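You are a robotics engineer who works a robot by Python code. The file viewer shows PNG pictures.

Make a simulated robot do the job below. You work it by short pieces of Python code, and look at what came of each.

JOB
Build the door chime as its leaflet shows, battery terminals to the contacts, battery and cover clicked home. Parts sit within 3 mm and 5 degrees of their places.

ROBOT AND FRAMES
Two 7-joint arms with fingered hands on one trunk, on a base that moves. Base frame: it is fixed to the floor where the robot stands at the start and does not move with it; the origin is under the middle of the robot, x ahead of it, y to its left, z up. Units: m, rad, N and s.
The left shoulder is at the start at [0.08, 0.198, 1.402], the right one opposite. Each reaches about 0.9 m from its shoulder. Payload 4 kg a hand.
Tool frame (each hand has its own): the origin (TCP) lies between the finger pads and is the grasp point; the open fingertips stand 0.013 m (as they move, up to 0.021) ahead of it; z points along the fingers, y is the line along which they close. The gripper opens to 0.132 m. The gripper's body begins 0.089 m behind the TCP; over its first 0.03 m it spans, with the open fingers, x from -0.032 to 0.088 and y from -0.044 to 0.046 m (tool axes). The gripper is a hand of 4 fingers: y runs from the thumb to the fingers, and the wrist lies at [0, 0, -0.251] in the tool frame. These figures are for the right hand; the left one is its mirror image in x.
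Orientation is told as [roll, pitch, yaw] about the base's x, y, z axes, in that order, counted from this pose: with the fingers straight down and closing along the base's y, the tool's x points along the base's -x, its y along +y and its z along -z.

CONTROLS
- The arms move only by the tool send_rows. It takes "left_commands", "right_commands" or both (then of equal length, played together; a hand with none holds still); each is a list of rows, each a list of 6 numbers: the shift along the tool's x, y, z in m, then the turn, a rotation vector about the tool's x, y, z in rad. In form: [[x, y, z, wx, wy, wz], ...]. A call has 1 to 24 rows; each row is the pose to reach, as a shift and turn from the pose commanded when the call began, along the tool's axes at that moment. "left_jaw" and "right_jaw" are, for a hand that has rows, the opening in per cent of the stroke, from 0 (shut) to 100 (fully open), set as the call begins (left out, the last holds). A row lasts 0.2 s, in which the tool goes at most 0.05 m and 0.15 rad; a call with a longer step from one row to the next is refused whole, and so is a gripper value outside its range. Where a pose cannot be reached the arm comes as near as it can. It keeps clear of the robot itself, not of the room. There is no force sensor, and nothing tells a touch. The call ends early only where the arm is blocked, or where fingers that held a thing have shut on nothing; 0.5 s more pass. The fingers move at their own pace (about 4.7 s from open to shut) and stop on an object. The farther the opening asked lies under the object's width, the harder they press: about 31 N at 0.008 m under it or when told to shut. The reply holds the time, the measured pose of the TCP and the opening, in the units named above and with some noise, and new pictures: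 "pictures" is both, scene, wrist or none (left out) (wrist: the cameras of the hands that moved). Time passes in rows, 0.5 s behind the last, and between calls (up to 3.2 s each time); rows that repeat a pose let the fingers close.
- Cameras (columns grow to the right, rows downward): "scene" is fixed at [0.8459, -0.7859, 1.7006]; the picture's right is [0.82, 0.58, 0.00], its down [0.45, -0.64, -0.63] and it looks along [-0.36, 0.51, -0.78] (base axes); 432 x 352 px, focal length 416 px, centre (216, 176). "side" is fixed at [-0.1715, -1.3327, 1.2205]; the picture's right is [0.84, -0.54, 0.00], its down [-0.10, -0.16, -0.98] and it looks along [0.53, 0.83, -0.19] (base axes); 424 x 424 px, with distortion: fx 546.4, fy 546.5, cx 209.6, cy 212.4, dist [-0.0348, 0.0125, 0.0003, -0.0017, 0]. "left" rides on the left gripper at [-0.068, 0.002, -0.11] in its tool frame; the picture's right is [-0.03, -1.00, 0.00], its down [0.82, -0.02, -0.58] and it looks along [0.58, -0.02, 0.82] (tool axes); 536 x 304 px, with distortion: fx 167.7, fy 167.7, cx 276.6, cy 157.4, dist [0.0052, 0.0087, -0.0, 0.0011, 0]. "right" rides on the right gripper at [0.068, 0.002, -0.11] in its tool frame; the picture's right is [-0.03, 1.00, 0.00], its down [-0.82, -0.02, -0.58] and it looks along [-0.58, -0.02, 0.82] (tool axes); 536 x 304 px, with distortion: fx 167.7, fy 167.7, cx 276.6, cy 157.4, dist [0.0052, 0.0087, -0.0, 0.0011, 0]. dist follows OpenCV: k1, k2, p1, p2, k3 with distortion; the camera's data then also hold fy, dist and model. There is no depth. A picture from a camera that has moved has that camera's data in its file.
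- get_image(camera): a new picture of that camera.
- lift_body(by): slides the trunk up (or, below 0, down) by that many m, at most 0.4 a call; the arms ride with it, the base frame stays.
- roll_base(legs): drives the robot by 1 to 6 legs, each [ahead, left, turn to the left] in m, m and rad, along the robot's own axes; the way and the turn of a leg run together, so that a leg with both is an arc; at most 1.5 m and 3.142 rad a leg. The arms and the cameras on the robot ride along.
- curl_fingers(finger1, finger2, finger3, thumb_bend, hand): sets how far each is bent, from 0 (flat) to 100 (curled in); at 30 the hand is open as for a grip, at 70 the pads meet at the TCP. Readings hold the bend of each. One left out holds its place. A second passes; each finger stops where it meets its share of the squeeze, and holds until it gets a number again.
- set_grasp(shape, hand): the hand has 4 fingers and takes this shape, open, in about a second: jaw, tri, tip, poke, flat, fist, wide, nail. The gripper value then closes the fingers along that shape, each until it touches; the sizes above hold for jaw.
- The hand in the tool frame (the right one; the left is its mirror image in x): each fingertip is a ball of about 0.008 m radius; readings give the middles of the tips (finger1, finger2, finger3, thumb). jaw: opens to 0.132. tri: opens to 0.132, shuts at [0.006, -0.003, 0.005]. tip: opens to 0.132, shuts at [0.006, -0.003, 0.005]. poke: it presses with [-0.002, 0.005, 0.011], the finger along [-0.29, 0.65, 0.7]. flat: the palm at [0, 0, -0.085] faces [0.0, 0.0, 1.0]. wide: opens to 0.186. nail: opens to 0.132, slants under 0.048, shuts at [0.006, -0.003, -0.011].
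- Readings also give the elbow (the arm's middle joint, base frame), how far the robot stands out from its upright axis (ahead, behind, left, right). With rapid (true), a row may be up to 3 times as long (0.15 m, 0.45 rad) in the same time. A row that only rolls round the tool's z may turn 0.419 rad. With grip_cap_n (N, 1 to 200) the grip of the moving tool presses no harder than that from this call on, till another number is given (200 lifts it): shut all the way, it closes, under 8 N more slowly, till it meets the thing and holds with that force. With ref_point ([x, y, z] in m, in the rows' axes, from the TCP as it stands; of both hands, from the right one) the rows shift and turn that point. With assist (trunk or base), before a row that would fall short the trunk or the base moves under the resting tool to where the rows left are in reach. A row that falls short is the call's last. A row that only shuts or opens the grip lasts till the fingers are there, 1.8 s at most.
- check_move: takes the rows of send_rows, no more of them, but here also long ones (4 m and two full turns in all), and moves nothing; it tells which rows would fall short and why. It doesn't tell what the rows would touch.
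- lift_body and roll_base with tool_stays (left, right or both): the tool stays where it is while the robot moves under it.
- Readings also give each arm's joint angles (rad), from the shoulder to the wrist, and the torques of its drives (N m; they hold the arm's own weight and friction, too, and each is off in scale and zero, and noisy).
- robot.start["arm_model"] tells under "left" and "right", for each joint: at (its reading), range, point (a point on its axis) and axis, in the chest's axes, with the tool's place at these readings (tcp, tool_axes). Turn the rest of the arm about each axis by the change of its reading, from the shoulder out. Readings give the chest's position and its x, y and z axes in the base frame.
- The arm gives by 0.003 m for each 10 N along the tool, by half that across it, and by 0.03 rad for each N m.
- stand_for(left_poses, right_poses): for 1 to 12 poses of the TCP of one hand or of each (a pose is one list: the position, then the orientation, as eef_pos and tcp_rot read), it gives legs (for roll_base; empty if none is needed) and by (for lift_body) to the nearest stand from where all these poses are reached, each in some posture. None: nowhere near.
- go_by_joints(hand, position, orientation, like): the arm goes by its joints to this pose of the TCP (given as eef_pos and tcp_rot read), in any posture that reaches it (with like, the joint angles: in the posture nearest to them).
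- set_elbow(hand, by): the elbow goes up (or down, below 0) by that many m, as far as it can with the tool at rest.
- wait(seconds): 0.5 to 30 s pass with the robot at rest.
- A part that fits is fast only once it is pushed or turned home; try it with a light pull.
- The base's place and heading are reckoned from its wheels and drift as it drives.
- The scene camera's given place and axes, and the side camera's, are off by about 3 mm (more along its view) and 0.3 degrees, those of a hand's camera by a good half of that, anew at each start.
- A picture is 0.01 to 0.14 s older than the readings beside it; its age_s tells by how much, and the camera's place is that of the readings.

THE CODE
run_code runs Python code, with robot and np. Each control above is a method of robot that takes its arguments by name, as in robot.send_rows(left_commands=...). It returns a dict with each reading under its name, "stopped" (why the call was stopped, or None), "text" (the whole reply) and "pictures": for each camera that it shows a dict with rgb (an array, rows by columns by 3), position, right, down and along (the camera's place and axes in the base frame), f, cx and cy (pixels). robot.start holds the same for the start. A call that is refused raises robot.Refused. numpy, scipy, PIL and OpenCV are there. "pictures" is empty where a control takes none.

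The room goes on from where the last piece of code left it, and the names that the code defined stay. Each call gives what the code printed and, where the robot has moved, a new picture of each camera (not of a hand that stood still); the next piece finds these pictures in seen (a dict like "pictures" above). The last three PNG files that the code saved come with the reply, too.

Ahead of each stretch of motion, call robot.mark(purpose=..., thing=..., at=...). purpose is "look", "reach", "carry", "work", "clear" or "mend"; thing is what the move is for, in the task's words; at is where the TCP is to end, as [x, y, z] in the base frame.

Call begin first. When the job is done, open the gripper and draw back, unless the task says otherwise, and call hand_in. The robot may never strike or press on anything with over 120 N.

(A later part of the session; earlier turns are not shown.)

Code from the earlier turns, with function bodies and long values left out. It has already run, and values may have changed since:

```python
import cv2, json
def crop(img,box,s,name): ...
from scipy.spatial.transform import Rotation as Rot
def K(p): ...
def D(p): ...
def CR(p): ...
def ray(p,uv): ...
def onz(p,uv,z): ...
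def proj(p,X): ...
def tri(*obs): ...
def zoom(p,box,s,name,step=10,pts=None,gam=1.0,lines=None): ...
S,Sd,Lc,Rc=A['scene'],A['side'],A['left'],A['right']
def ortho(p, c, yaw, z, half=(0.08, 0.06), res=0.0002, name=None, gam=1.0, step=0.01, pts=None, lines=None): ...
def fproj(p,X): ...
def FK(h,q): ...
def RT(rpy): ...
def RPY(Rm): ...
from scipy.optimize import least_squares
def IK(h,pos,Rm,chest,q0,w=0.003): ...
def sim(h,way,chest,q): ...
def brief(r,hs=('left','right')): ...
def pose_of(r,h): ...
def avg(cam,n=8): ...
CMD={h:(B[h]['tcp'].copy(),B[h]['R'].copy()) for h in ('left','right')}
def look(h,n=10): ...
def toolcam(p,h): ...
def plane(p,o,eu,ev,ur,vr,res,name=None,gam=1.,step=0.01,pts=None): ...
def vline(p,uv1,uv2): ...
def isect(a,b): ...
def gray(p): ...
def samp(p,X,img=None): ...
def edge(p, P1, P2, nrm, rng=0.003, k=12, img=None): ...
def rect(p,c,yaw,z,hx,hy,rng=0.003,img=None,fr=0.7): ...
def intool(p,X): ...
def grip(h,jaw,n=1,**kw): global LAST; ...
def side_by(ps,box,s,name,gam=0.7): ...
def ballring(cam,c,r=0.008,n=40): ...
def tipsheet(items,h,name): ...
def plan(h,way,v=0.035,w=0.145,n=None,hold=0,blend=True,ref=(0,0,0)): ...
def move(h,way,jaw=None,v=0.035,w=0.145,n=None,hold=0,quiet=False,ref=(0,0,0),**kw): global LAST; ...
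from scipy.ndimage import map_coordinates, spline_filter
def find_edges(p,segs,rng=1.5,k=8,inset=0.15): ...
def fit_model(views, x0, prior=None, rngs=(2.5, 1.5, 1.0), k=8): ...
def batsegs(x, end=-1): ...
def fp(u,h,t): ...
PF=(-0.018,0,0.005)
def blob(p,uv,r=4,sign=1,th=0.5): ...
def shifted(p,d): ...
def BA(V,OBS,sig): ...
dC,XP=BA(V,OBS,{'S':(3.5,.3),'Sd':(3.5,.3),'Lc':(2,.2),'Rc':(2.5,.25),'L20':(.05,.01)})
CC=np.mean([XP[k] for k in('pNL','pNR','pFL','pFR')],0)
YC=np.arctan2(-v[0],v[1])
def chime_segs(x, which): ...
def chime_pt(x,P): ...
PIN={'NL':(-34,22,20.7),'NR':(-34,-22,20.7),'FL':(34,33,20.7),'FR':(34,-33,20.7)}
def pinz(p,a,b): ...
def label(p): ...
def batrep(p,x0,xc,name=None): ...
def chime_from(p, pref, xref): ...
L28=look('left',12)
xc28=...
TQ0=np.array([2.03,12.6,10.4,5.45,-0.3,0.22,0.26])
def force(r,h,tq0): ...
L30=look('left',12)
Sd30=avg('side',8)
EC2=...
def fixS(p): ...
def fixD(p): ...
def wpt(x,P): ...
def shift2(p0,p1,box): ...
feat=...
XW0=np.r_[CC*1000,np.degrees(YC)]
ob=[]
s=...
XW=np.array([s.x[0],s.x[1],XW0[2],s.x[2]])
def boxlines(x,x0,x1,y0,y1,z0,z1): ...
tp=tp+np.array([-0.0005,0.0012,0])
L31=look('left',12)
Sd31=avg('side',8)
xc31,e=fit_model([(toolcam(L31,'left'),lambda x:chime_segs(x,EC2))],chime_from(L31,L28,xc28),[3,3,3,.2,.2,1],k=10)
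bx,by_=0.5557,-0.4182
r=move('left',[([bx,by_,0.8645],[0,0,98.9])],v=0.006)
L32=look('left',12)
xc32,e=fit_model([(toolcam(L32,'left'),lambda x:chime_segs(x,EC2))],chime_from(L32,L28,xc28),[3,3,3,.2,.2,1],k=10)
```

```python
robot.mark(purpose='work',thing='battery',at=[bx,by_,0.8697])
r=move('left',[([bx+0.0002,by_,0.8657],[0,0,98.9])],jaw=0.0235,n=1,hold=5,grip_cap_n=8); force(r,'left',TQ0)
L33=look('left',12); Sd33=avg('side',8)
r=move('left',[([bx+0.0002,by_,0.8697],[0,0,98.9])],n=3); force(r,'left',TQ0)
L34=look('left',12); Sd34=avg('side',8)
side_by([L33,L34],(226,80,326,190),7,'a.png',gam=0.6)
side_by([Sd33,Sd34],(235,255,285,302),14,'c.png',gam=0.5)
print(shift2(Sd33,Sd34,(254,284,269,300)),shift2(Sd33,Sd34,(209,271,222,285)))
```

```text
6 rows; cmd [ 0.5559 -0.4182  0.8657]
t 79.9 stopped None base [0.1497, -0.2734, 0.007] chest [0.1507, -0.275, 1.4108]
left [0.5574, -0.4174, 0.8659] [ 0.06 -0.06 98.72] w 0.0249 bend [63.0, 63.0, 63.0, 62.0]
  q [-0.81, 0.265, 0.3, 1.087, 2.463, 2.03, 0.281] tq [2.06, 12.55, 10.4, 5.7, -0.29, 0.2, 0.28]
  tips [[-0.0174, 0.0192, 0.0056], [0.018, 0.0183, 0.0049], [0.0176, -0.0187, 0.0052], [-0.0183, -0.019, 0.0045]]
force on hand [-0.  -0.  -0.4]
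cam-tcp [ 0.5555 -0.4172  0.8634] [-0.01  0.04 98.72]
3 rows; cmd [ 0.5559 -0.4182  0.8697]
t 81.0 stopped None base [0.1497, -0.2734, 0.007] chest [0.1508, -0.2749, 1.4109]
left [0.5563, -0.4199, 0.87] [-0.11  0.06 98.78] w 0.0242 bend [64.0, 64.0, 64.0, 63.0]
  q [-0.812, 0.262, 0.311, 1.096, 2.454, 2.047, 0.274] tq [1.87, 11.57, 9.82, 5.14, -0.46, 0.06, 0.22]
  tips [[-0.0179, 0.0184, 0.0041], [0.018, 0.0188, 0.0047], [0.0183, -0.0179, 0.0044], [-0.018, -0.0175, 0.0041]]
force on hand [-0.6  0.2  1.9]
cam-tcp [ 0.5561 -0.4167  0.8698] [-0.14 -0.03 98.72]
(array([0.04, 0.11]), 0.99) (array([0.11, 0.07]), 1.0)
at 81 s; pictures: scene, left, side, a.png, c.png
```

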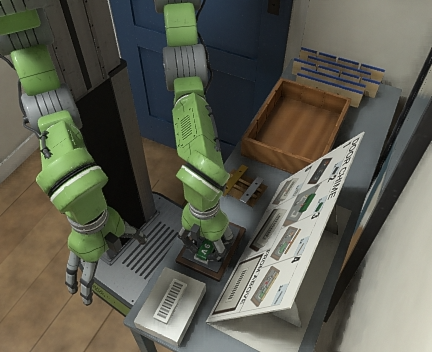

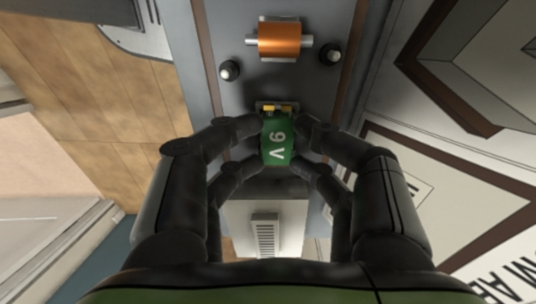

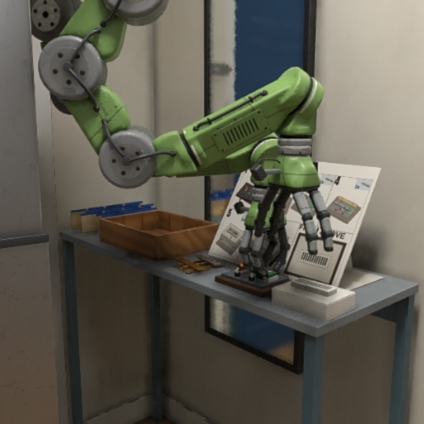

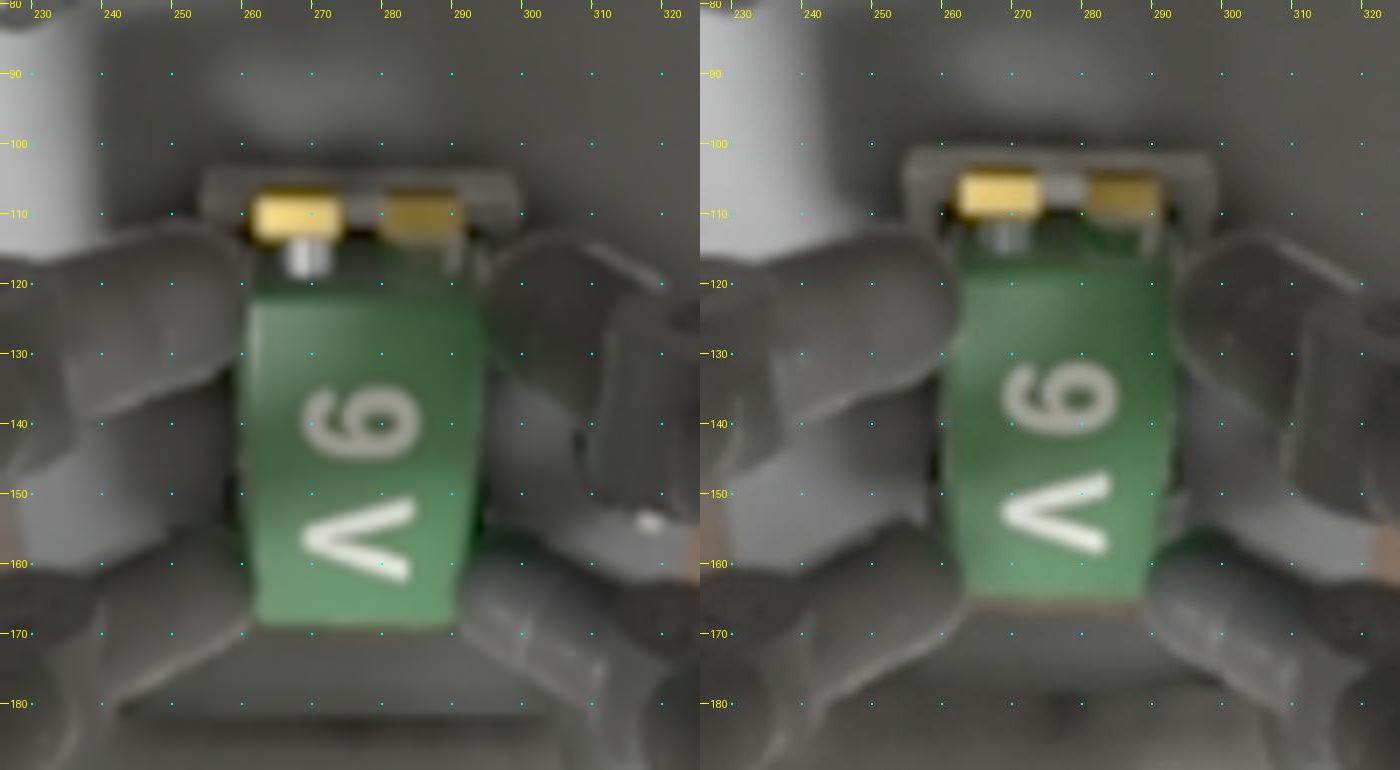

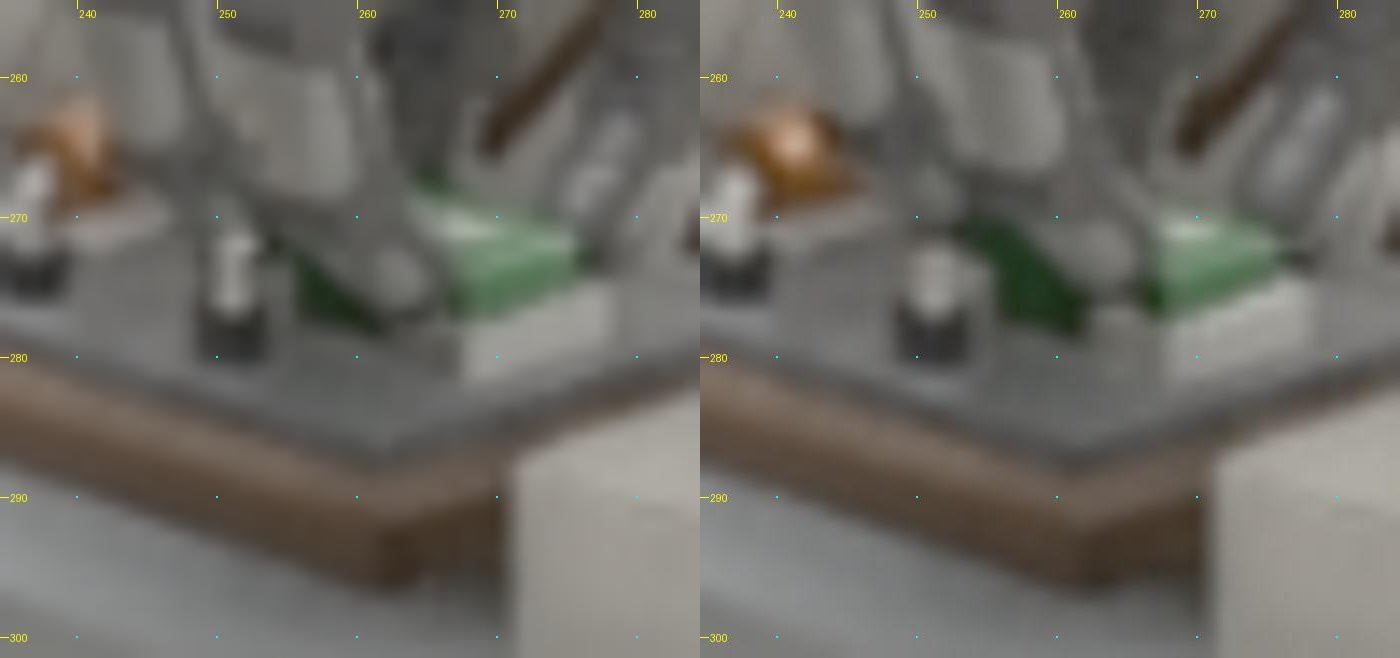

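```python
LcF=shifted(Lc,dC['Lc']); RcF=shifted(Rc,dC['Rc']); SF=fixS(S)
print('steel',tri((SF,(255.6,182.4)),(LcF,(358.3,103.3)),(RcF,(347.2,197.3))),tri((SF,(246.6,194.2)),(LcF,(387.3,103.3)),(RcF,(327.3,197.8))))
print('brass',tri((SF,(240,171.6)),(RcF,(358.3,178.8)),(LcF,(342.4,135.6))),tri((SF,(226.3,186.7)),(RcF,(325.7,179.4))))
ortho(LcF,[0.515,-0.2],0,0.835,half=(0.07,0.06),res=0.00017,name='a.png')
ortho(SF,[0.515,-0.2],0,0.835,half=(0.07,0.06),res=0.00017,name='b.png')
```

```text
steel (array([ 0.5428, -0.1779,  0.837 ]), [0.0015, 0.0008, 0.0018]) (array([ 0.5436, -0.2225,  0.8363]), [0.0007, 0.0007, 0.0009])
brass (array([ 0.4876, -0.1683,  0.8362]), [0.0003, 0.0011, 0.0013]) (array([ 0.4873, -0.2344,  0.8381]), [0.0011, 0.0011])
at 81 s; pictures: a.png, b.png
```

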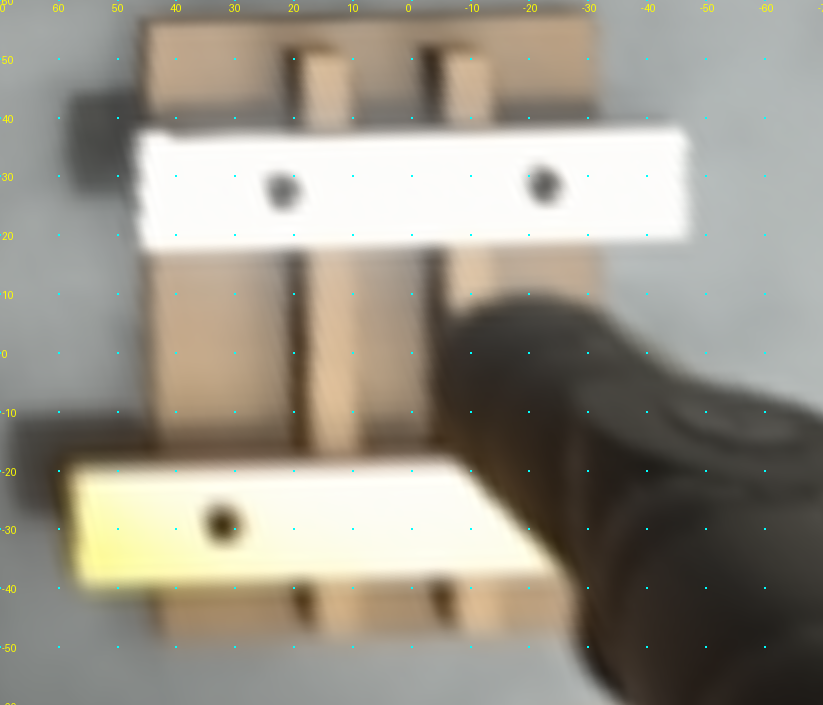

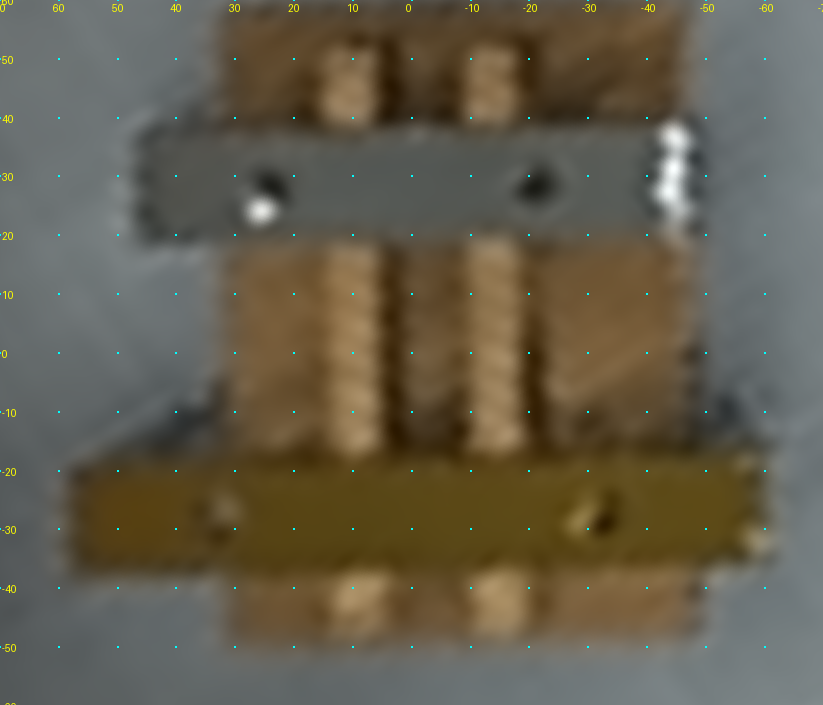

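```python
way=[([0.555,-0.416,0.890],[0,0,100]),([0.525,-0.30,0.905],[0,0,145]),([0.5055,-0.205,0.885],[0,0,179]),([0.5053,-0.2012,0.866],[0,0,181])]
rows,Z=plan('left',way,v=0.02,w=0.12); ck=robot.check_move(left_commands=rows); print(len(rows),ck['text'])
if ck['text'].startswith('every'):
    robot.mark(purpose='reach',thing='brass tone bar',at=[0.5053,-0.2012,0.839])
    r=move('left',way,v=0.02,w=0.12,jaw=0.132)
    L35=look('left',12)
    zoom(L35,(166,60,386,180),6,'a.png',gam=0.8)
    ortho(L35,[0.515,-0.2],0,0.8365,half=(0.08,0.06),res=0.00015,name='b.png')
```

```text
15 every row is in reach
left fingertips at the last pose, as now bent (base frame): [[0.488, -0.22, 0.862], [0.524, -0.219, 0.861], [0.523, -0.183, 0.861], [0.487, -0.184, 0.862]]
15 rows; cmd [ 0.5053 -0.2012  0.866 ]
t 84.5 stopped None base [0.1497, -0.2735, 0.007] chest [0.1506, -0.2739, 1.4121]
left [0.5038, -0.1997, 0.8677] [  -0.06    0.06 -179.11] w 0.132 bend [30.0, 30.0, 30.0, 30.0]
  q [-0.428, -0.304, 0.361, 1.737, 2.33, 2.251, 1.203] tq [2.07, 4.52, 7.27, 5.57, -0.18, 0.18, 0.23]
  tips [[-0.0176, 0.0742, 0.0044], [0.0185, 0.0741, 0.0042], [0.0177, -0.0746, 0.0057], [-0.0176, -0.0737, 0.0053]]
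cam-tcp [ 0.5023 -0.1994  0.8669] [  -0.08   -0.01 -179.12]
at 84 s; pictures: scene, left, side, a.png, b.png
```

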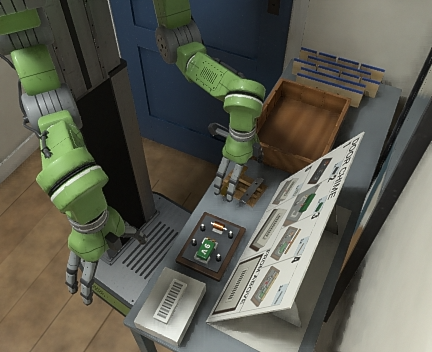

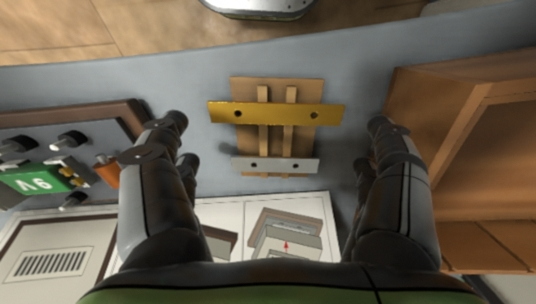

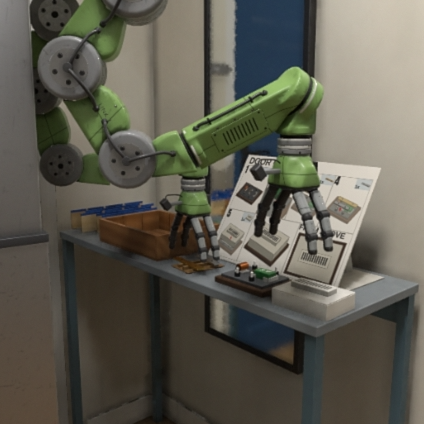

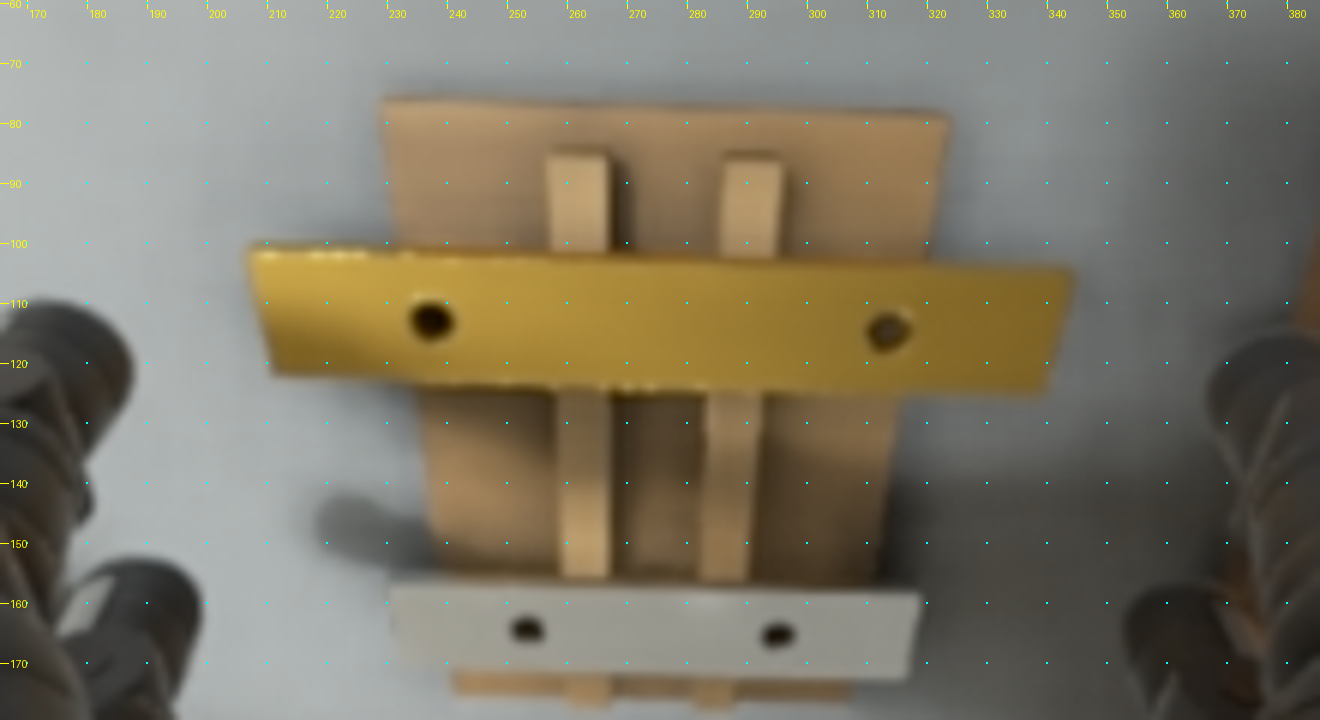

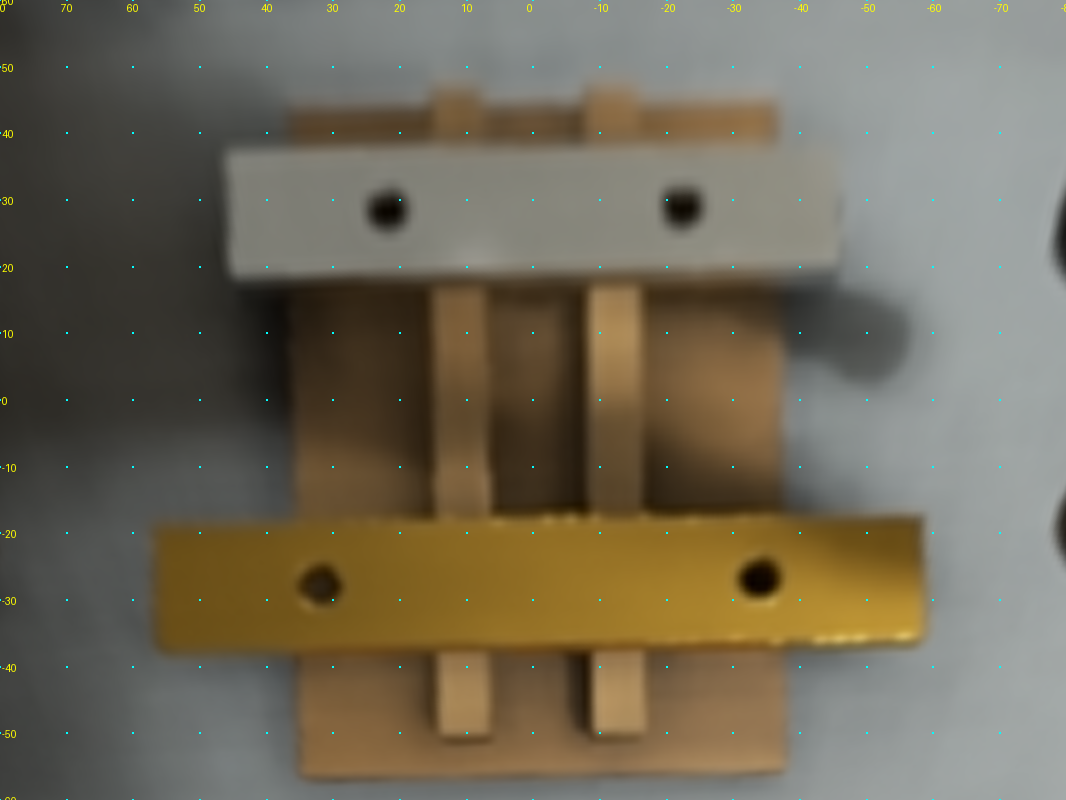

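```python
def pair(p,a,b,dist,sign=-1,r=6,h='left',th=0.5):
    T=toolcam(p,h); us=[blob(T,u,r,sign,th) for u in (a,b)]; up=p['R'].T@np.array([0,0,1.])
    o=T['position']; ds=[ray(T,u)[1] for u in us]; ds=[d/(-d@up) for d in ds]; k=dist/1000/np.linalg.norm(ds[0]-ds[1])
    P_=np.array([o+k*d for d in ds])*1000; v=P_[0]-P_[1]; yaw=np.degrees(np.arctan(-v[0]/v[1]))
    print(us,'mid',P_.mean(0).round(2),'tool yaw',round(yaw,2),'world',(p['tcp']+p['R']@P_.mean(0)/1000).round(4)); return P_.mean(0),yaw
mb,yb=pair(L35,(237.5,113),(313.5,115),66); ms,ys=pair(L35,(253.5,164.5),(295,165.5),44,r=5)
S35=avg('scene',8); Sd35=avg('side',8)
pin=CMD['left'][0]+CMD['left'][1]@(mb+[0,0,2.3])/1000; yw=181-yb; print(pin,yw)
robot.mark(purpose='reach',thing='brass tone bar',at=(pin+[0.018,0,0.005]).tolist())
r=move('left',[(pin+[0,0,0.014],[0,0,yw]),(pin,[0,0,yw])],v=0.007,ref=PF)
L36=look('left',12)
mb,yb=pair(L36,(230,123),(324,125),66,r=7)
zoom(L36,(166,85,386,165),6.5,'a.png',gam=0.8)
zoom(avg('side',8),(165,240,235,285),18,'b.png',gam=0.7)
```

```text
[(237.5, 113.14), (313.39, 115.03)] mid [-14.45   1.53  30.85] tool yaw 0.07 world [ 0.4879 -0.2011  0.836 ]
[(253.47, 164.47), (295.18, 165.46)] mid [40.71  1.56 29.77] tool yaw 0.31 world [ 0.5431 -0.2003  0.8371]
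[ 0.49087951 -0.20298335  0.83284503] 180.92952929011645
6 rows; cmd [ 0.5089 -0.2027  0.8378]
t 86.1 stopped None base [0.1497, -0.2735, 0.007] chest [0.1504, -0.2738, 1.4121]
left [0.508, -0.2027, 0.8374] [  -0.06    0.17 -179.22] w 0.132 bend [30.0, 30.0, 30.0, 30.0]
  q [-0.428, -0.258, 0.29, 1.677, 2.416, 2.114, 1.286] tq [2.23, 5.21, 7.33, 5.3, -0.23, 0.21, 0.21]
  tips [[-0.0176, 0.0742, 0.0044], [0.0185, 0.0741, 0.0042], [0.0177, -0.0746, 0.0057], [-0.0176, -0.0737, 0.0053]]
cam-tcp [ 0.5077 -0.2017  0.8369] [  -0.02    0.01 -179.2 ]
[(231.71, 123.09), (324.11, 126.39)] mid [-17.88  -0.4    1.22] tool yaw 0.77 world [ 0.4898 -0.2015  0.8357]
at 86 s; pictures: scene, left, side, a.png, b.png
```

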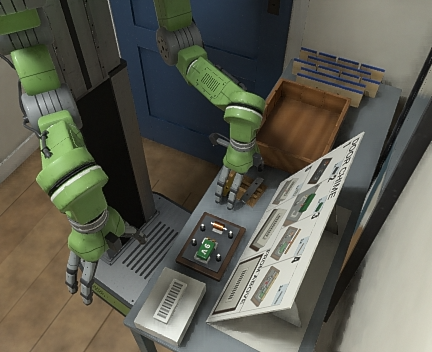

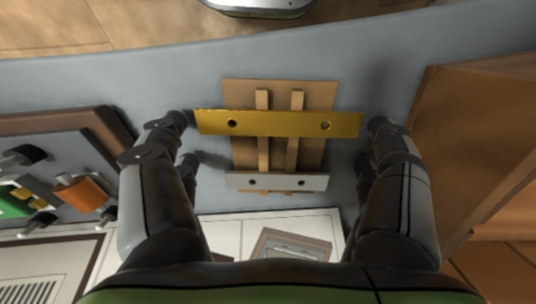

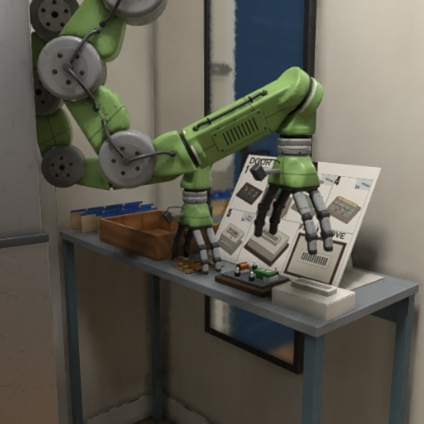

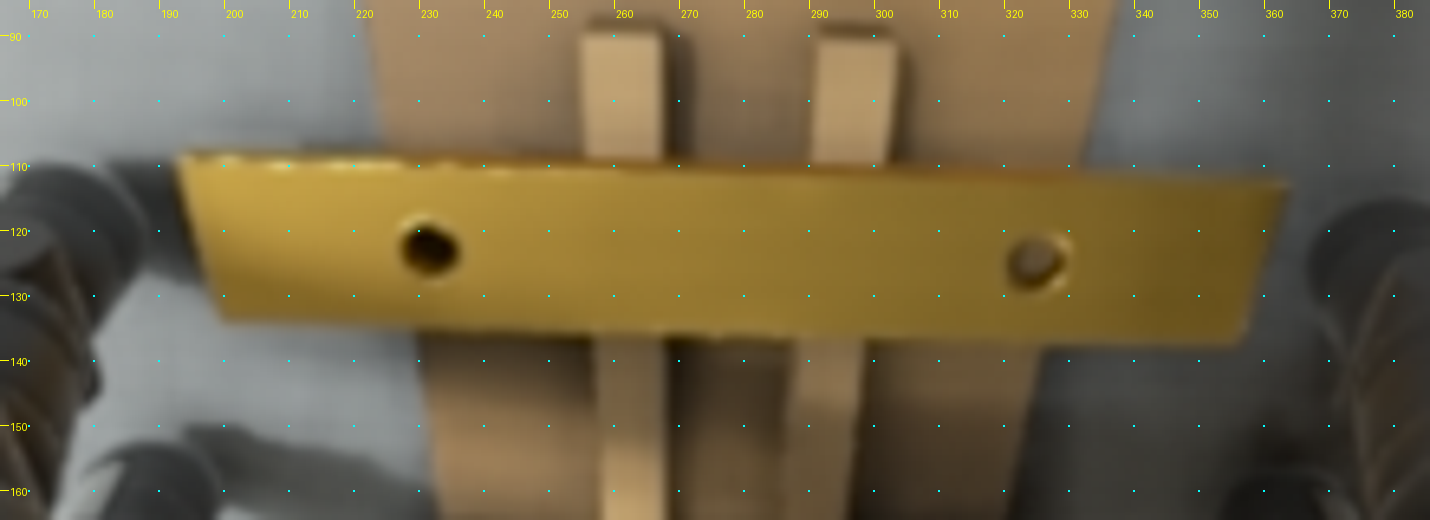

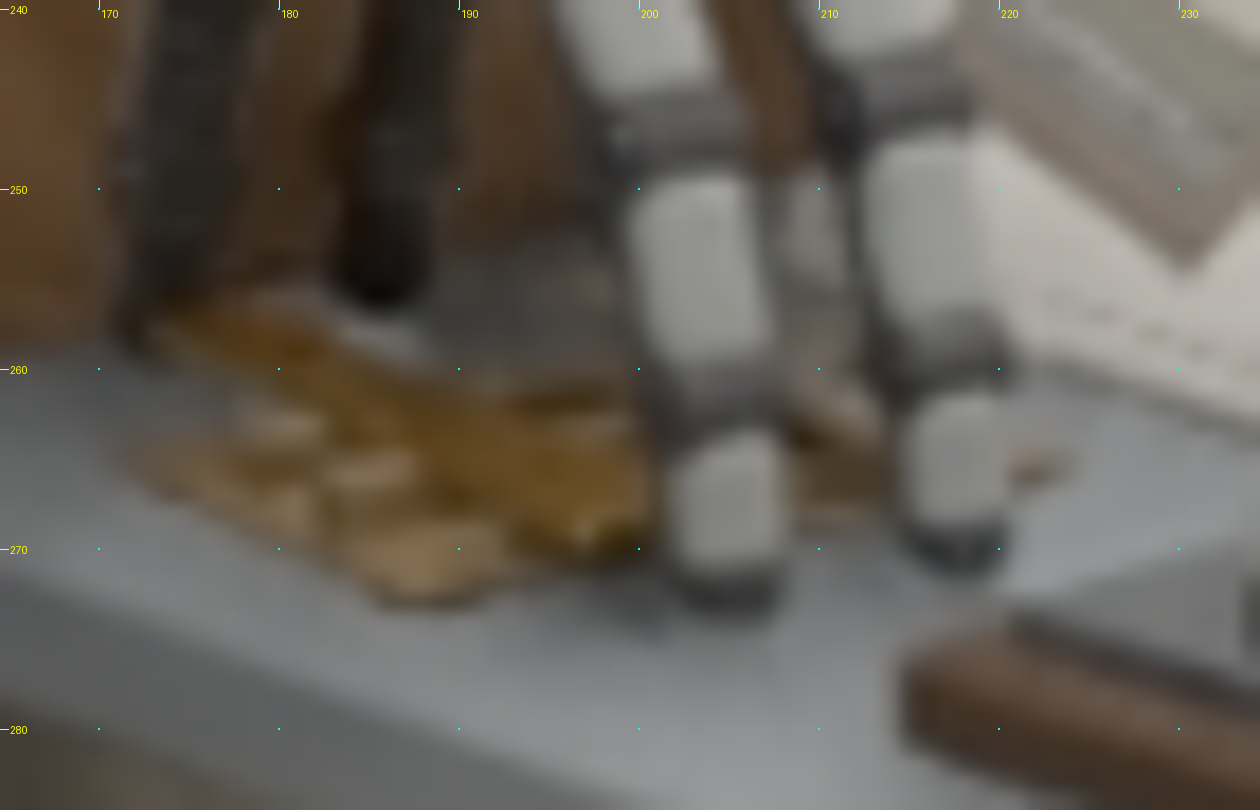

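```python
def barsegs(x,ends=True):
    c=np.array(x[:3])/1000; Rm=Rot.from_rotvec(np.radians(x[3:6])).as_matrix(); hw,hl=np.array(x[6:8])/2000
    V=lambda a,b:c+Rm@np.array([a*hw,b*hl,0])
    return [(V(1,-1),V(1,0.05)),(V(1,-0.05),V(1,1)),(V(-1,1),V(1,1)),(V(-1,-1),V(1,-1))]
for p,z in ((L35,30.8),(L36,1.5)):
    x,e=fit_model([(toolcam(p,'left'),barsegs)],[-14.4 if p is L35 else -18,1.5 if p is L35 else -0.4,z,0,0,0,20,116],[5,5,5,.1,.1,3,.001,.001]); print(x.round(2),round(e,2))
pin=pin+[0,0,0.0006]
robot.mark(purpose='reach',thing='brass tone bar',at=(pin+[0.018,0,0.005]).tolist())
r=move('left',[(pin,[0,0,yw])],ref=PF,n=1,hold=8,jaw=0.111,grip_cap_n=12)
L37=look('left',12)
robot.mark(purpose='carry',thing='brass tone bar',at=[0.603,-0.382,0.86])
r=move('left',[(pin+[0,0,0.022],[0,0,yw])],ref=PF,v=0.008)
L38=look('left',12)
for p in (L37,L38):
    x,e=fit_model([(toolcam(p,'left'),barsegs)],[-18,0,2.5,0,0,0,20,116],[5,5,5,2,5,3,.001,.001]); print(x.round(2),round(e,2))
zoom(L37,(166,85,386,165),6.5,'a.png',gam=0.8); zoom(L38,(166,85,386,165),6.5,'b.png',gam=0.8)
```

```text
[-15.03   1.35  30.67  -0.    -0.01  -0.03  20.   116.  ] 0.13
[-19.01  -0.44   0.78  -0.     0.     0.04  20.   116.  ] 0.13
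9 rows; cmd [ 0.5089 -0.2027  0.8384]
t 88.8 stopped None base [0.1497, -0.2735, 0.007] chest [0.1505, -0.2738, 1.4121]
left [0.5082, -0.2027, 0.8374] [  -0.06    0.17 -179.22] w 0.1089 bend [36.0, 38.0, 38.0, 37.0]
  q [-0.428, -0.258, 0.29, 1.677, 2.416, 2.112, 1.286] tq [1.98, 5.13, 7.37, 5.51, -0.29, 0.28, 0.25]
  tips [[-0.0178, 0.0635, 0.0045], [0.0178, 0.0596, 0.0056], [0.0175, -0.0613, 0.0068], [-0.0192, -0.0651, 0.0052]]
cam-tcp [ 0.5079 -0.2016  0.8369] [  -0.01    0.05 -179.2 ]
4 rows; cmd [ 0.5089 -0.2027  0.8604]
t 89.9 stopped None base [0.1497, -0.2735, 0.007] chest [0.1505, -0.2738, 1.4121]
left [0.5083, -0.2026, 0.8617] [   0.      0.17 -179.22] w 0.1097 bend [36.0, 38.0, 38.0, 37.0]
  q [-0.429, -0.283, 0.346, 1.717, 2.351, 2.22, 1.223] tq [1.94, 5.27, 7.84, 5.15, -0.4, 0.4, 0.24]
  tips [[-0.0178, 0.0635, 0.0045], [0.0178, 0.0596, 0.0056], [0.0175, -0.0613, 0.0068], [-0.0192, -0.0651, 0.0052]]
cam-tcp [ 0.5078 -0.2025  0.8607] [  -0.03    0.14 -179.21]
[-19.15  -0.94   0.59  -0.07   1.     0.05  20.   116.  ] 0.13
[-19.2   -0.66   0.43   0.22   1.17  -0.01  20.   116.  ] 0.13
at 90 s; pictures: scene, left, side, a.png, b.png
```

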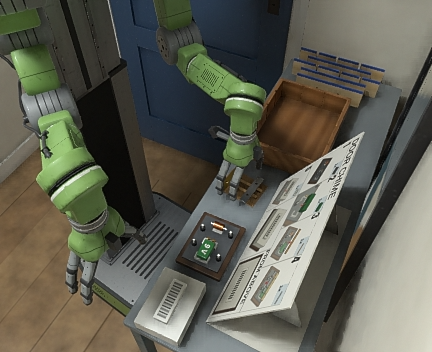

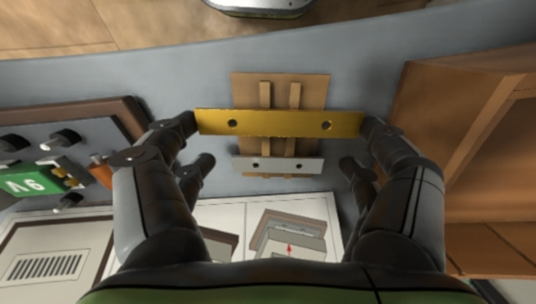

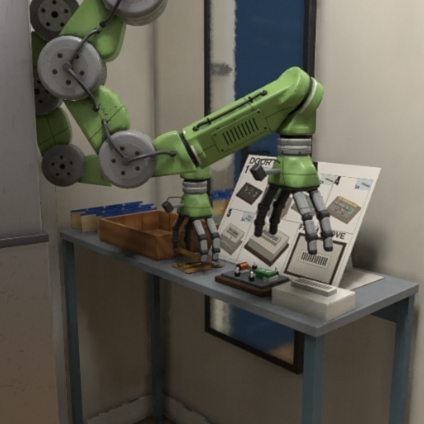

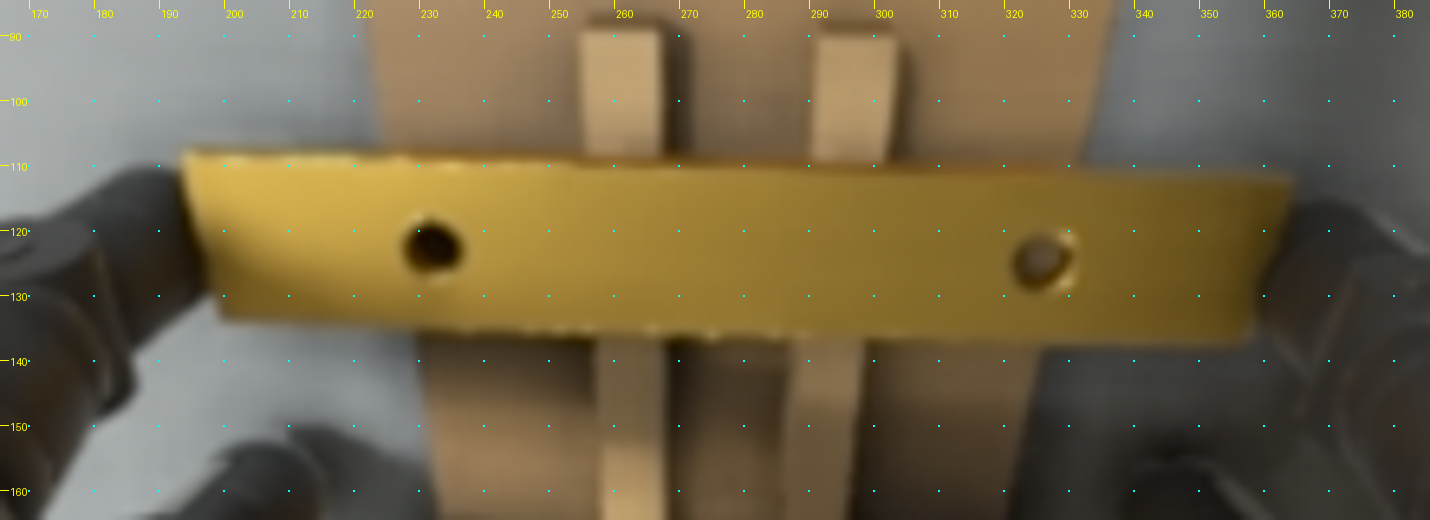

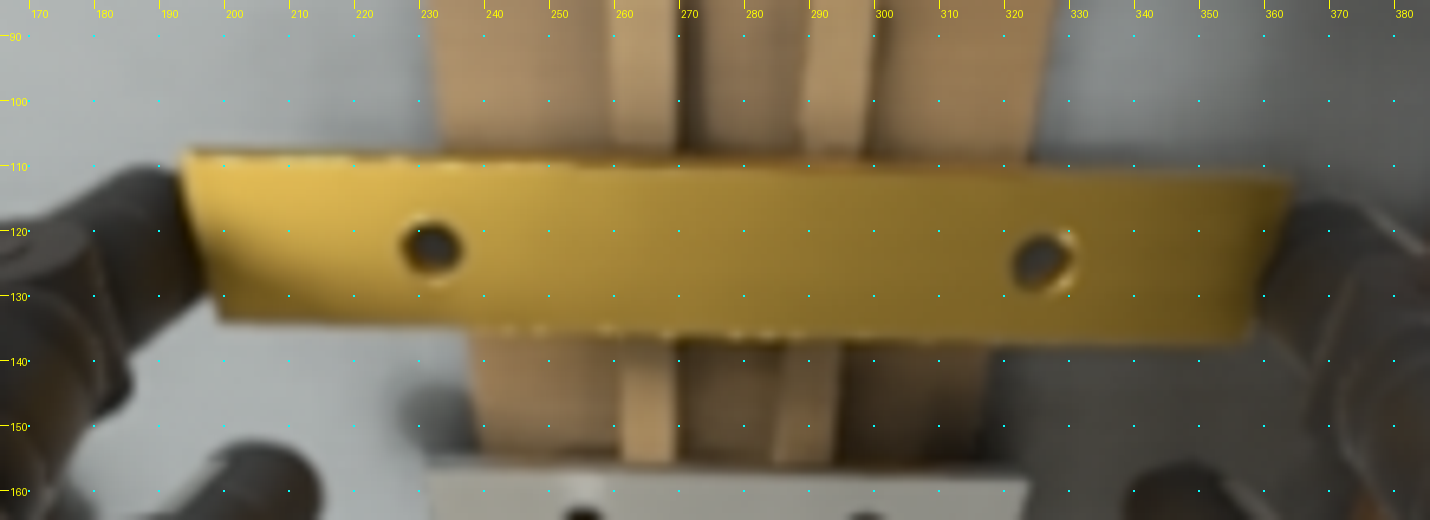

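```python
HB=np.array([-0.0192,-0.0007,0.0005]); tb=wpt(XW,(34,0,0)); print(tb)
way=[([0.505,-0.225,0.892],[0,0,182]),([0.565,-0.345,0.905],[0,0,187.5]),([tb[0]+0.001,tb[1]-0.001,0.902],[0,0,189.1])]
robot.mark(purpose='carry',thing='brass tone bar',at=[tb[0]+0.019,tb[1]+0.003,0.858])
r=move('left',way,v=0.025,ref=HB)
L39=look('left',16)
zoom(L39,(166,10,386,150),6.5,'a.png',gam=0.7)
x,e=fit_model([(toolcam(L39,'left'),barsegs)],[-19,-0.7,0.5,0,0,0,20,116],[5,5,5,2,5,3,.001,.001]); print(x.round(2),round(e,2))
print(fproj(L39,wpt(XW,list(PIN.values()))).round(1))
```

```text
[ 0.58519451 -0.38468821  0.84080974]
10 rows; cmd [ 0.6053 -0.3833  0.9025]
t 92.4 stopped None base [0.1497, -0.2735, 0.007] chest [0.152, -0.2757, 1.4119]
left [0.6078, -0.3845, 0.9024] [   0.06    0.06 -171.2 ] w 0.1097 bend [36.0, 38.0, 38.0, 37.0]
  q [-0.688, 0.354, 0.215, 1.189, 2.372, 2.189, 1.641] tq [2.12, 13.32, 10.79, 5.77, -0.18, 0.23, 0.23]
  tips [[-0.0177, 0.064, 0.0053], [0.0178, 0.0596, 0.0056], [0.0175, -0.0613, 0.0068], [-0.0192, -0.0651, 0.0052]]
cam-tcp [ 0.6061 -0.3839  0.9019] [  -0.01   -0.12 -171.  ]
[-19.14  -1.17   0.49  -0.81   0.9   -0.01  20.   116.  ] 0.14
[[317.9  -0.2]
 [250.7  -2.3]
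 [317.1 104.4]
 [243.3 102.6]]
at 92 s; pictures: scene, left, side, a.png
```

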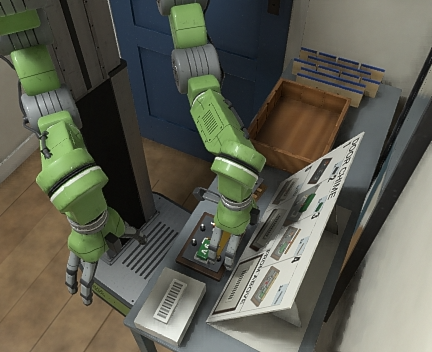

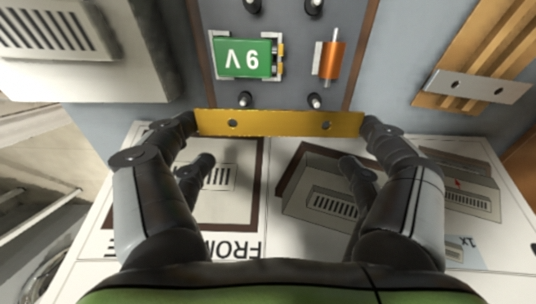

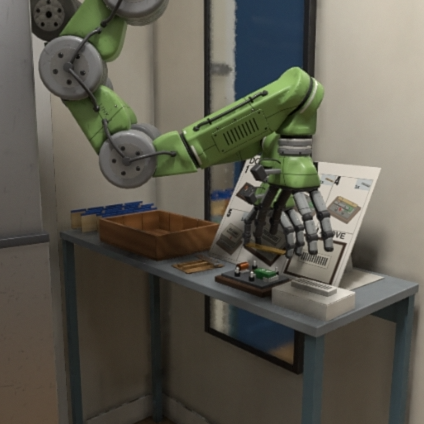

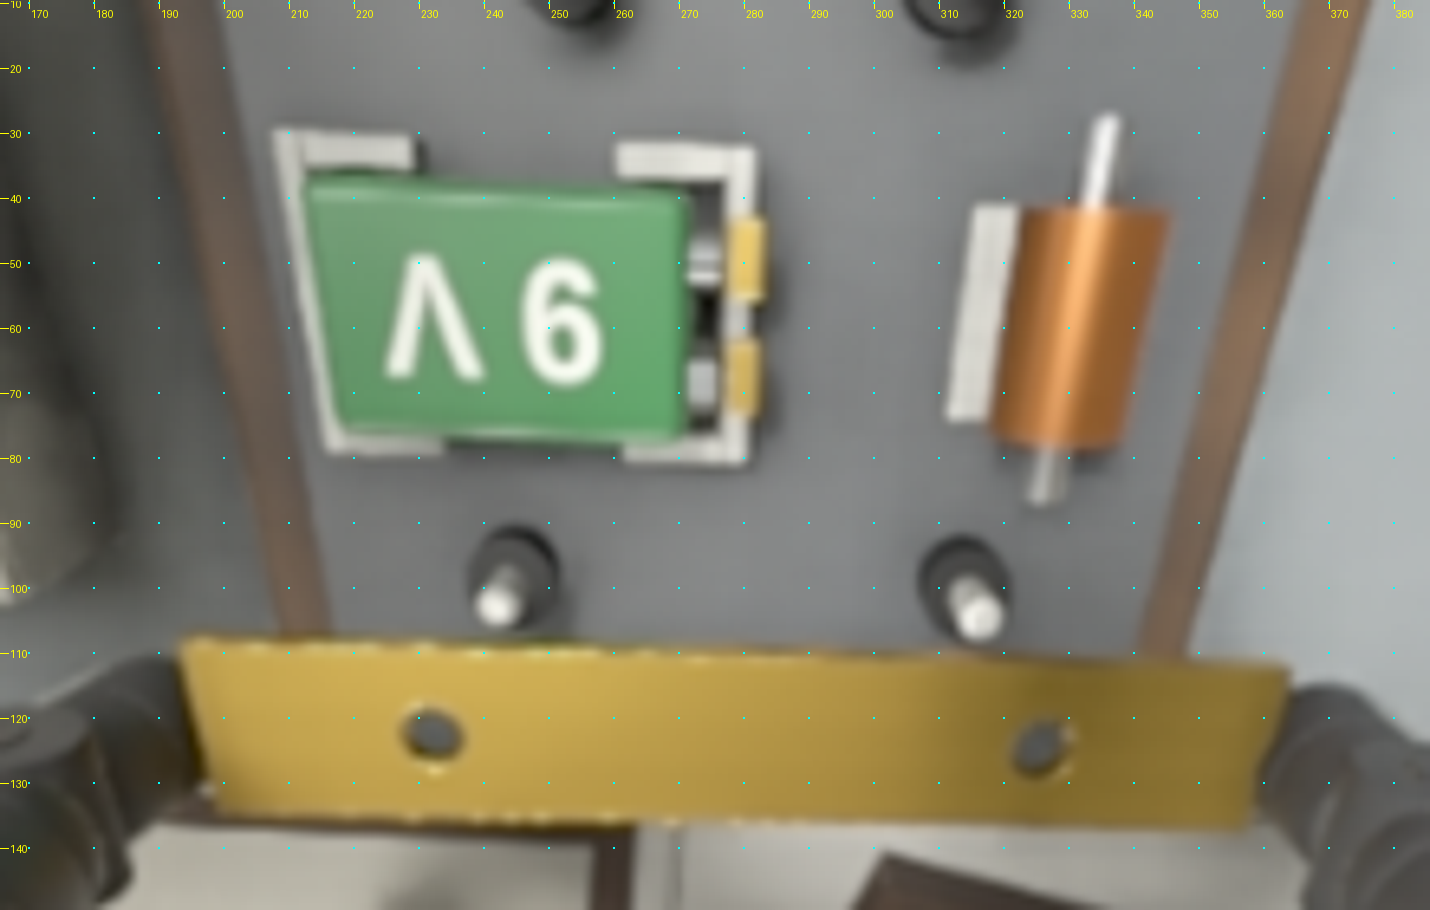

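```python
mp,yp=pair(L39,(242.2,102.8),(316.3,104.5),66,sign=1,r=5,th=0.6)
def fitbar(p,x0,L):
    x,e=fit_model([(toolcam(p,'left'),barsegs)],list(x0)+[0,0,0,20,L],[5,5,5,.3,.5,3,.001,.001]); print('bar',x[:6].round(2),round(e,2)); return x
xb=fitbar(L39,HB*1000,116)
def register(p0,p1,pts):
    # pts: world points (in p0's frame) with texture; gives p1's pose error (x,y,z mm, yaw deg) relative to p0's frame
    g0=cv2.GaussianBlur(p0['rgb'].mean(-1),(0,0),0.8); g1=cv2.GaussianBlur(p1['rgb'].mean(-1),(0,0),0.9)
    c=np.concatenate(pts).mean(0); n=lambda a:(a-a.mean())/a.std()
    def sm(p,g,X): uv=fproj(p,X); return map_coordinates(g,[uv[:,1],uv[:,0]],order=1,mode='nearest')
    I0=[n(sm(p0,g0,X)) for X in pts]
    W=lambda d,X:(X-c)@Rot.from_euler('z',d[3],degrees=True).as_matrix().T+c+d[:3]/1000
    f=lambda d:np.concatenate([n(sm(p1,g1,W(d,X)))-i0 for X,i0 in zip(pts,I0)])
    s=min((least_squares(f,np.array(d0,float),x_scale=1,loss='soft_l1',f_scale=0.3) for d0 in ([0,0,0,0],[1.5,0,0,0],[-1.5,0,0,0],[0,1.5,0,0],[0,-1.5,0,0])),key=lambda s:s.cost)
    print('register',s.x.round(2),round(float(np.sqrt((s.fun**2).mean())),2)); return (lambda X:W(s.x,np.array(X))),s.x[3]
def patch(x0,x1,y0,y1,z,XX):
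    U,V_=np.meshgrid(np.arange(x0,x1,0.5),np.arange(y0,y1,0.5)); return wpt(XX,np.stack([U.ravel(),V_.ravel(),np.full(U.size,z)],-1))
PW=L39['tcp']+L39['R']@mp/1000; YW=np.degrees(RPY(L39['R'])[2])+180-yp
XW39=np.r_[PW*1000-Rot.from_euler('z',YW,degrees=True).apply([34,0,20.7]),YW]; print(XW39.round(2))
PT=[patch(-9,9,-45,-15,20.3,XW39),patch(-11,11,-5,3,12,XW39),patch(4,15,23,30,7,XW39),patch(8,17,32,50,16,XW39)]
tg=CMD['left'][0]+CMD['left'][1]@mp/1000; yw=189.1-yp+xb[5]; HB=xb[:3]/1000
r=move('left',[(tg+[0,0,0.022],[0,0,yw]),(tg+[0,0,0.009],[0,0,yw])],v=0.008,ref=HB)
L40=look('left',16)
Wf,dy=register(L39,L40,PT); print('pins mid in tool',intool(L40,Wf(PW)),'tool yaw',np.degrees(RPY(L40['R'])[2])+180-(YW+dy))
xb=fitbar(L40,HB*1000,116)
zoom(L40,(186,40,366,150),8,'a.png',gam=0.7,pts=Wf(wpt(XW39,[PIN['FL'],PIN['FR']])))
```

```text
[(241.78, 102.93), (315.9, 104.34)] mid [-20.81  -1.26  39.63] tool yaw -0.33 world [ 0.5853 -0.3859  0.8623]
bar [-19.03  -0.76   0.54  -0.04   0.07  -0.4 ] 0.13
[ 551.73 -391.43  841.57    9.33]
5 rows; cmd [ 0.6034 -0.3832  0.8724]
t 93.7 stopped None base [0.1497, -0.2735, 0.007] chest [0.1518, -0.2755, 1.4119]
left [0.6047, -0.3838, 0.8727] [   0.11    0.06 -171.2 ] w 0.1097 bend [36.0, 38.0, 38.0, 37.0]
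  q [-0.689, 0.368, 0.154, 1.152, 2.449, 2.058, 1.721] tq [2.53, 13.37, 10.33, 5.55, -0.21, 0.26, 0.21]
  tips [[-0.0177, 0.064, 0.0053], [0.0178, 0.0596, 0.0056], [0.0175, -0.0613, 0.0068], [-0.0192, -0.0651, 0.0052]]
cam-tcp [ 0.6026 -0.3839  0.8719] [  -0.05    0.09 -171.14]
register [-0.12 -0.44  0.04 -0.24] 0.17
pins mid in tool [-17.6  -0.2   9.6] tool yaw -0.2308686453779778
bar [-19.11  -0.77   0.48  -0.06   0.11  -0.4 ] 0.14
at 94 s; pictures: scene, left, side, a.png
```

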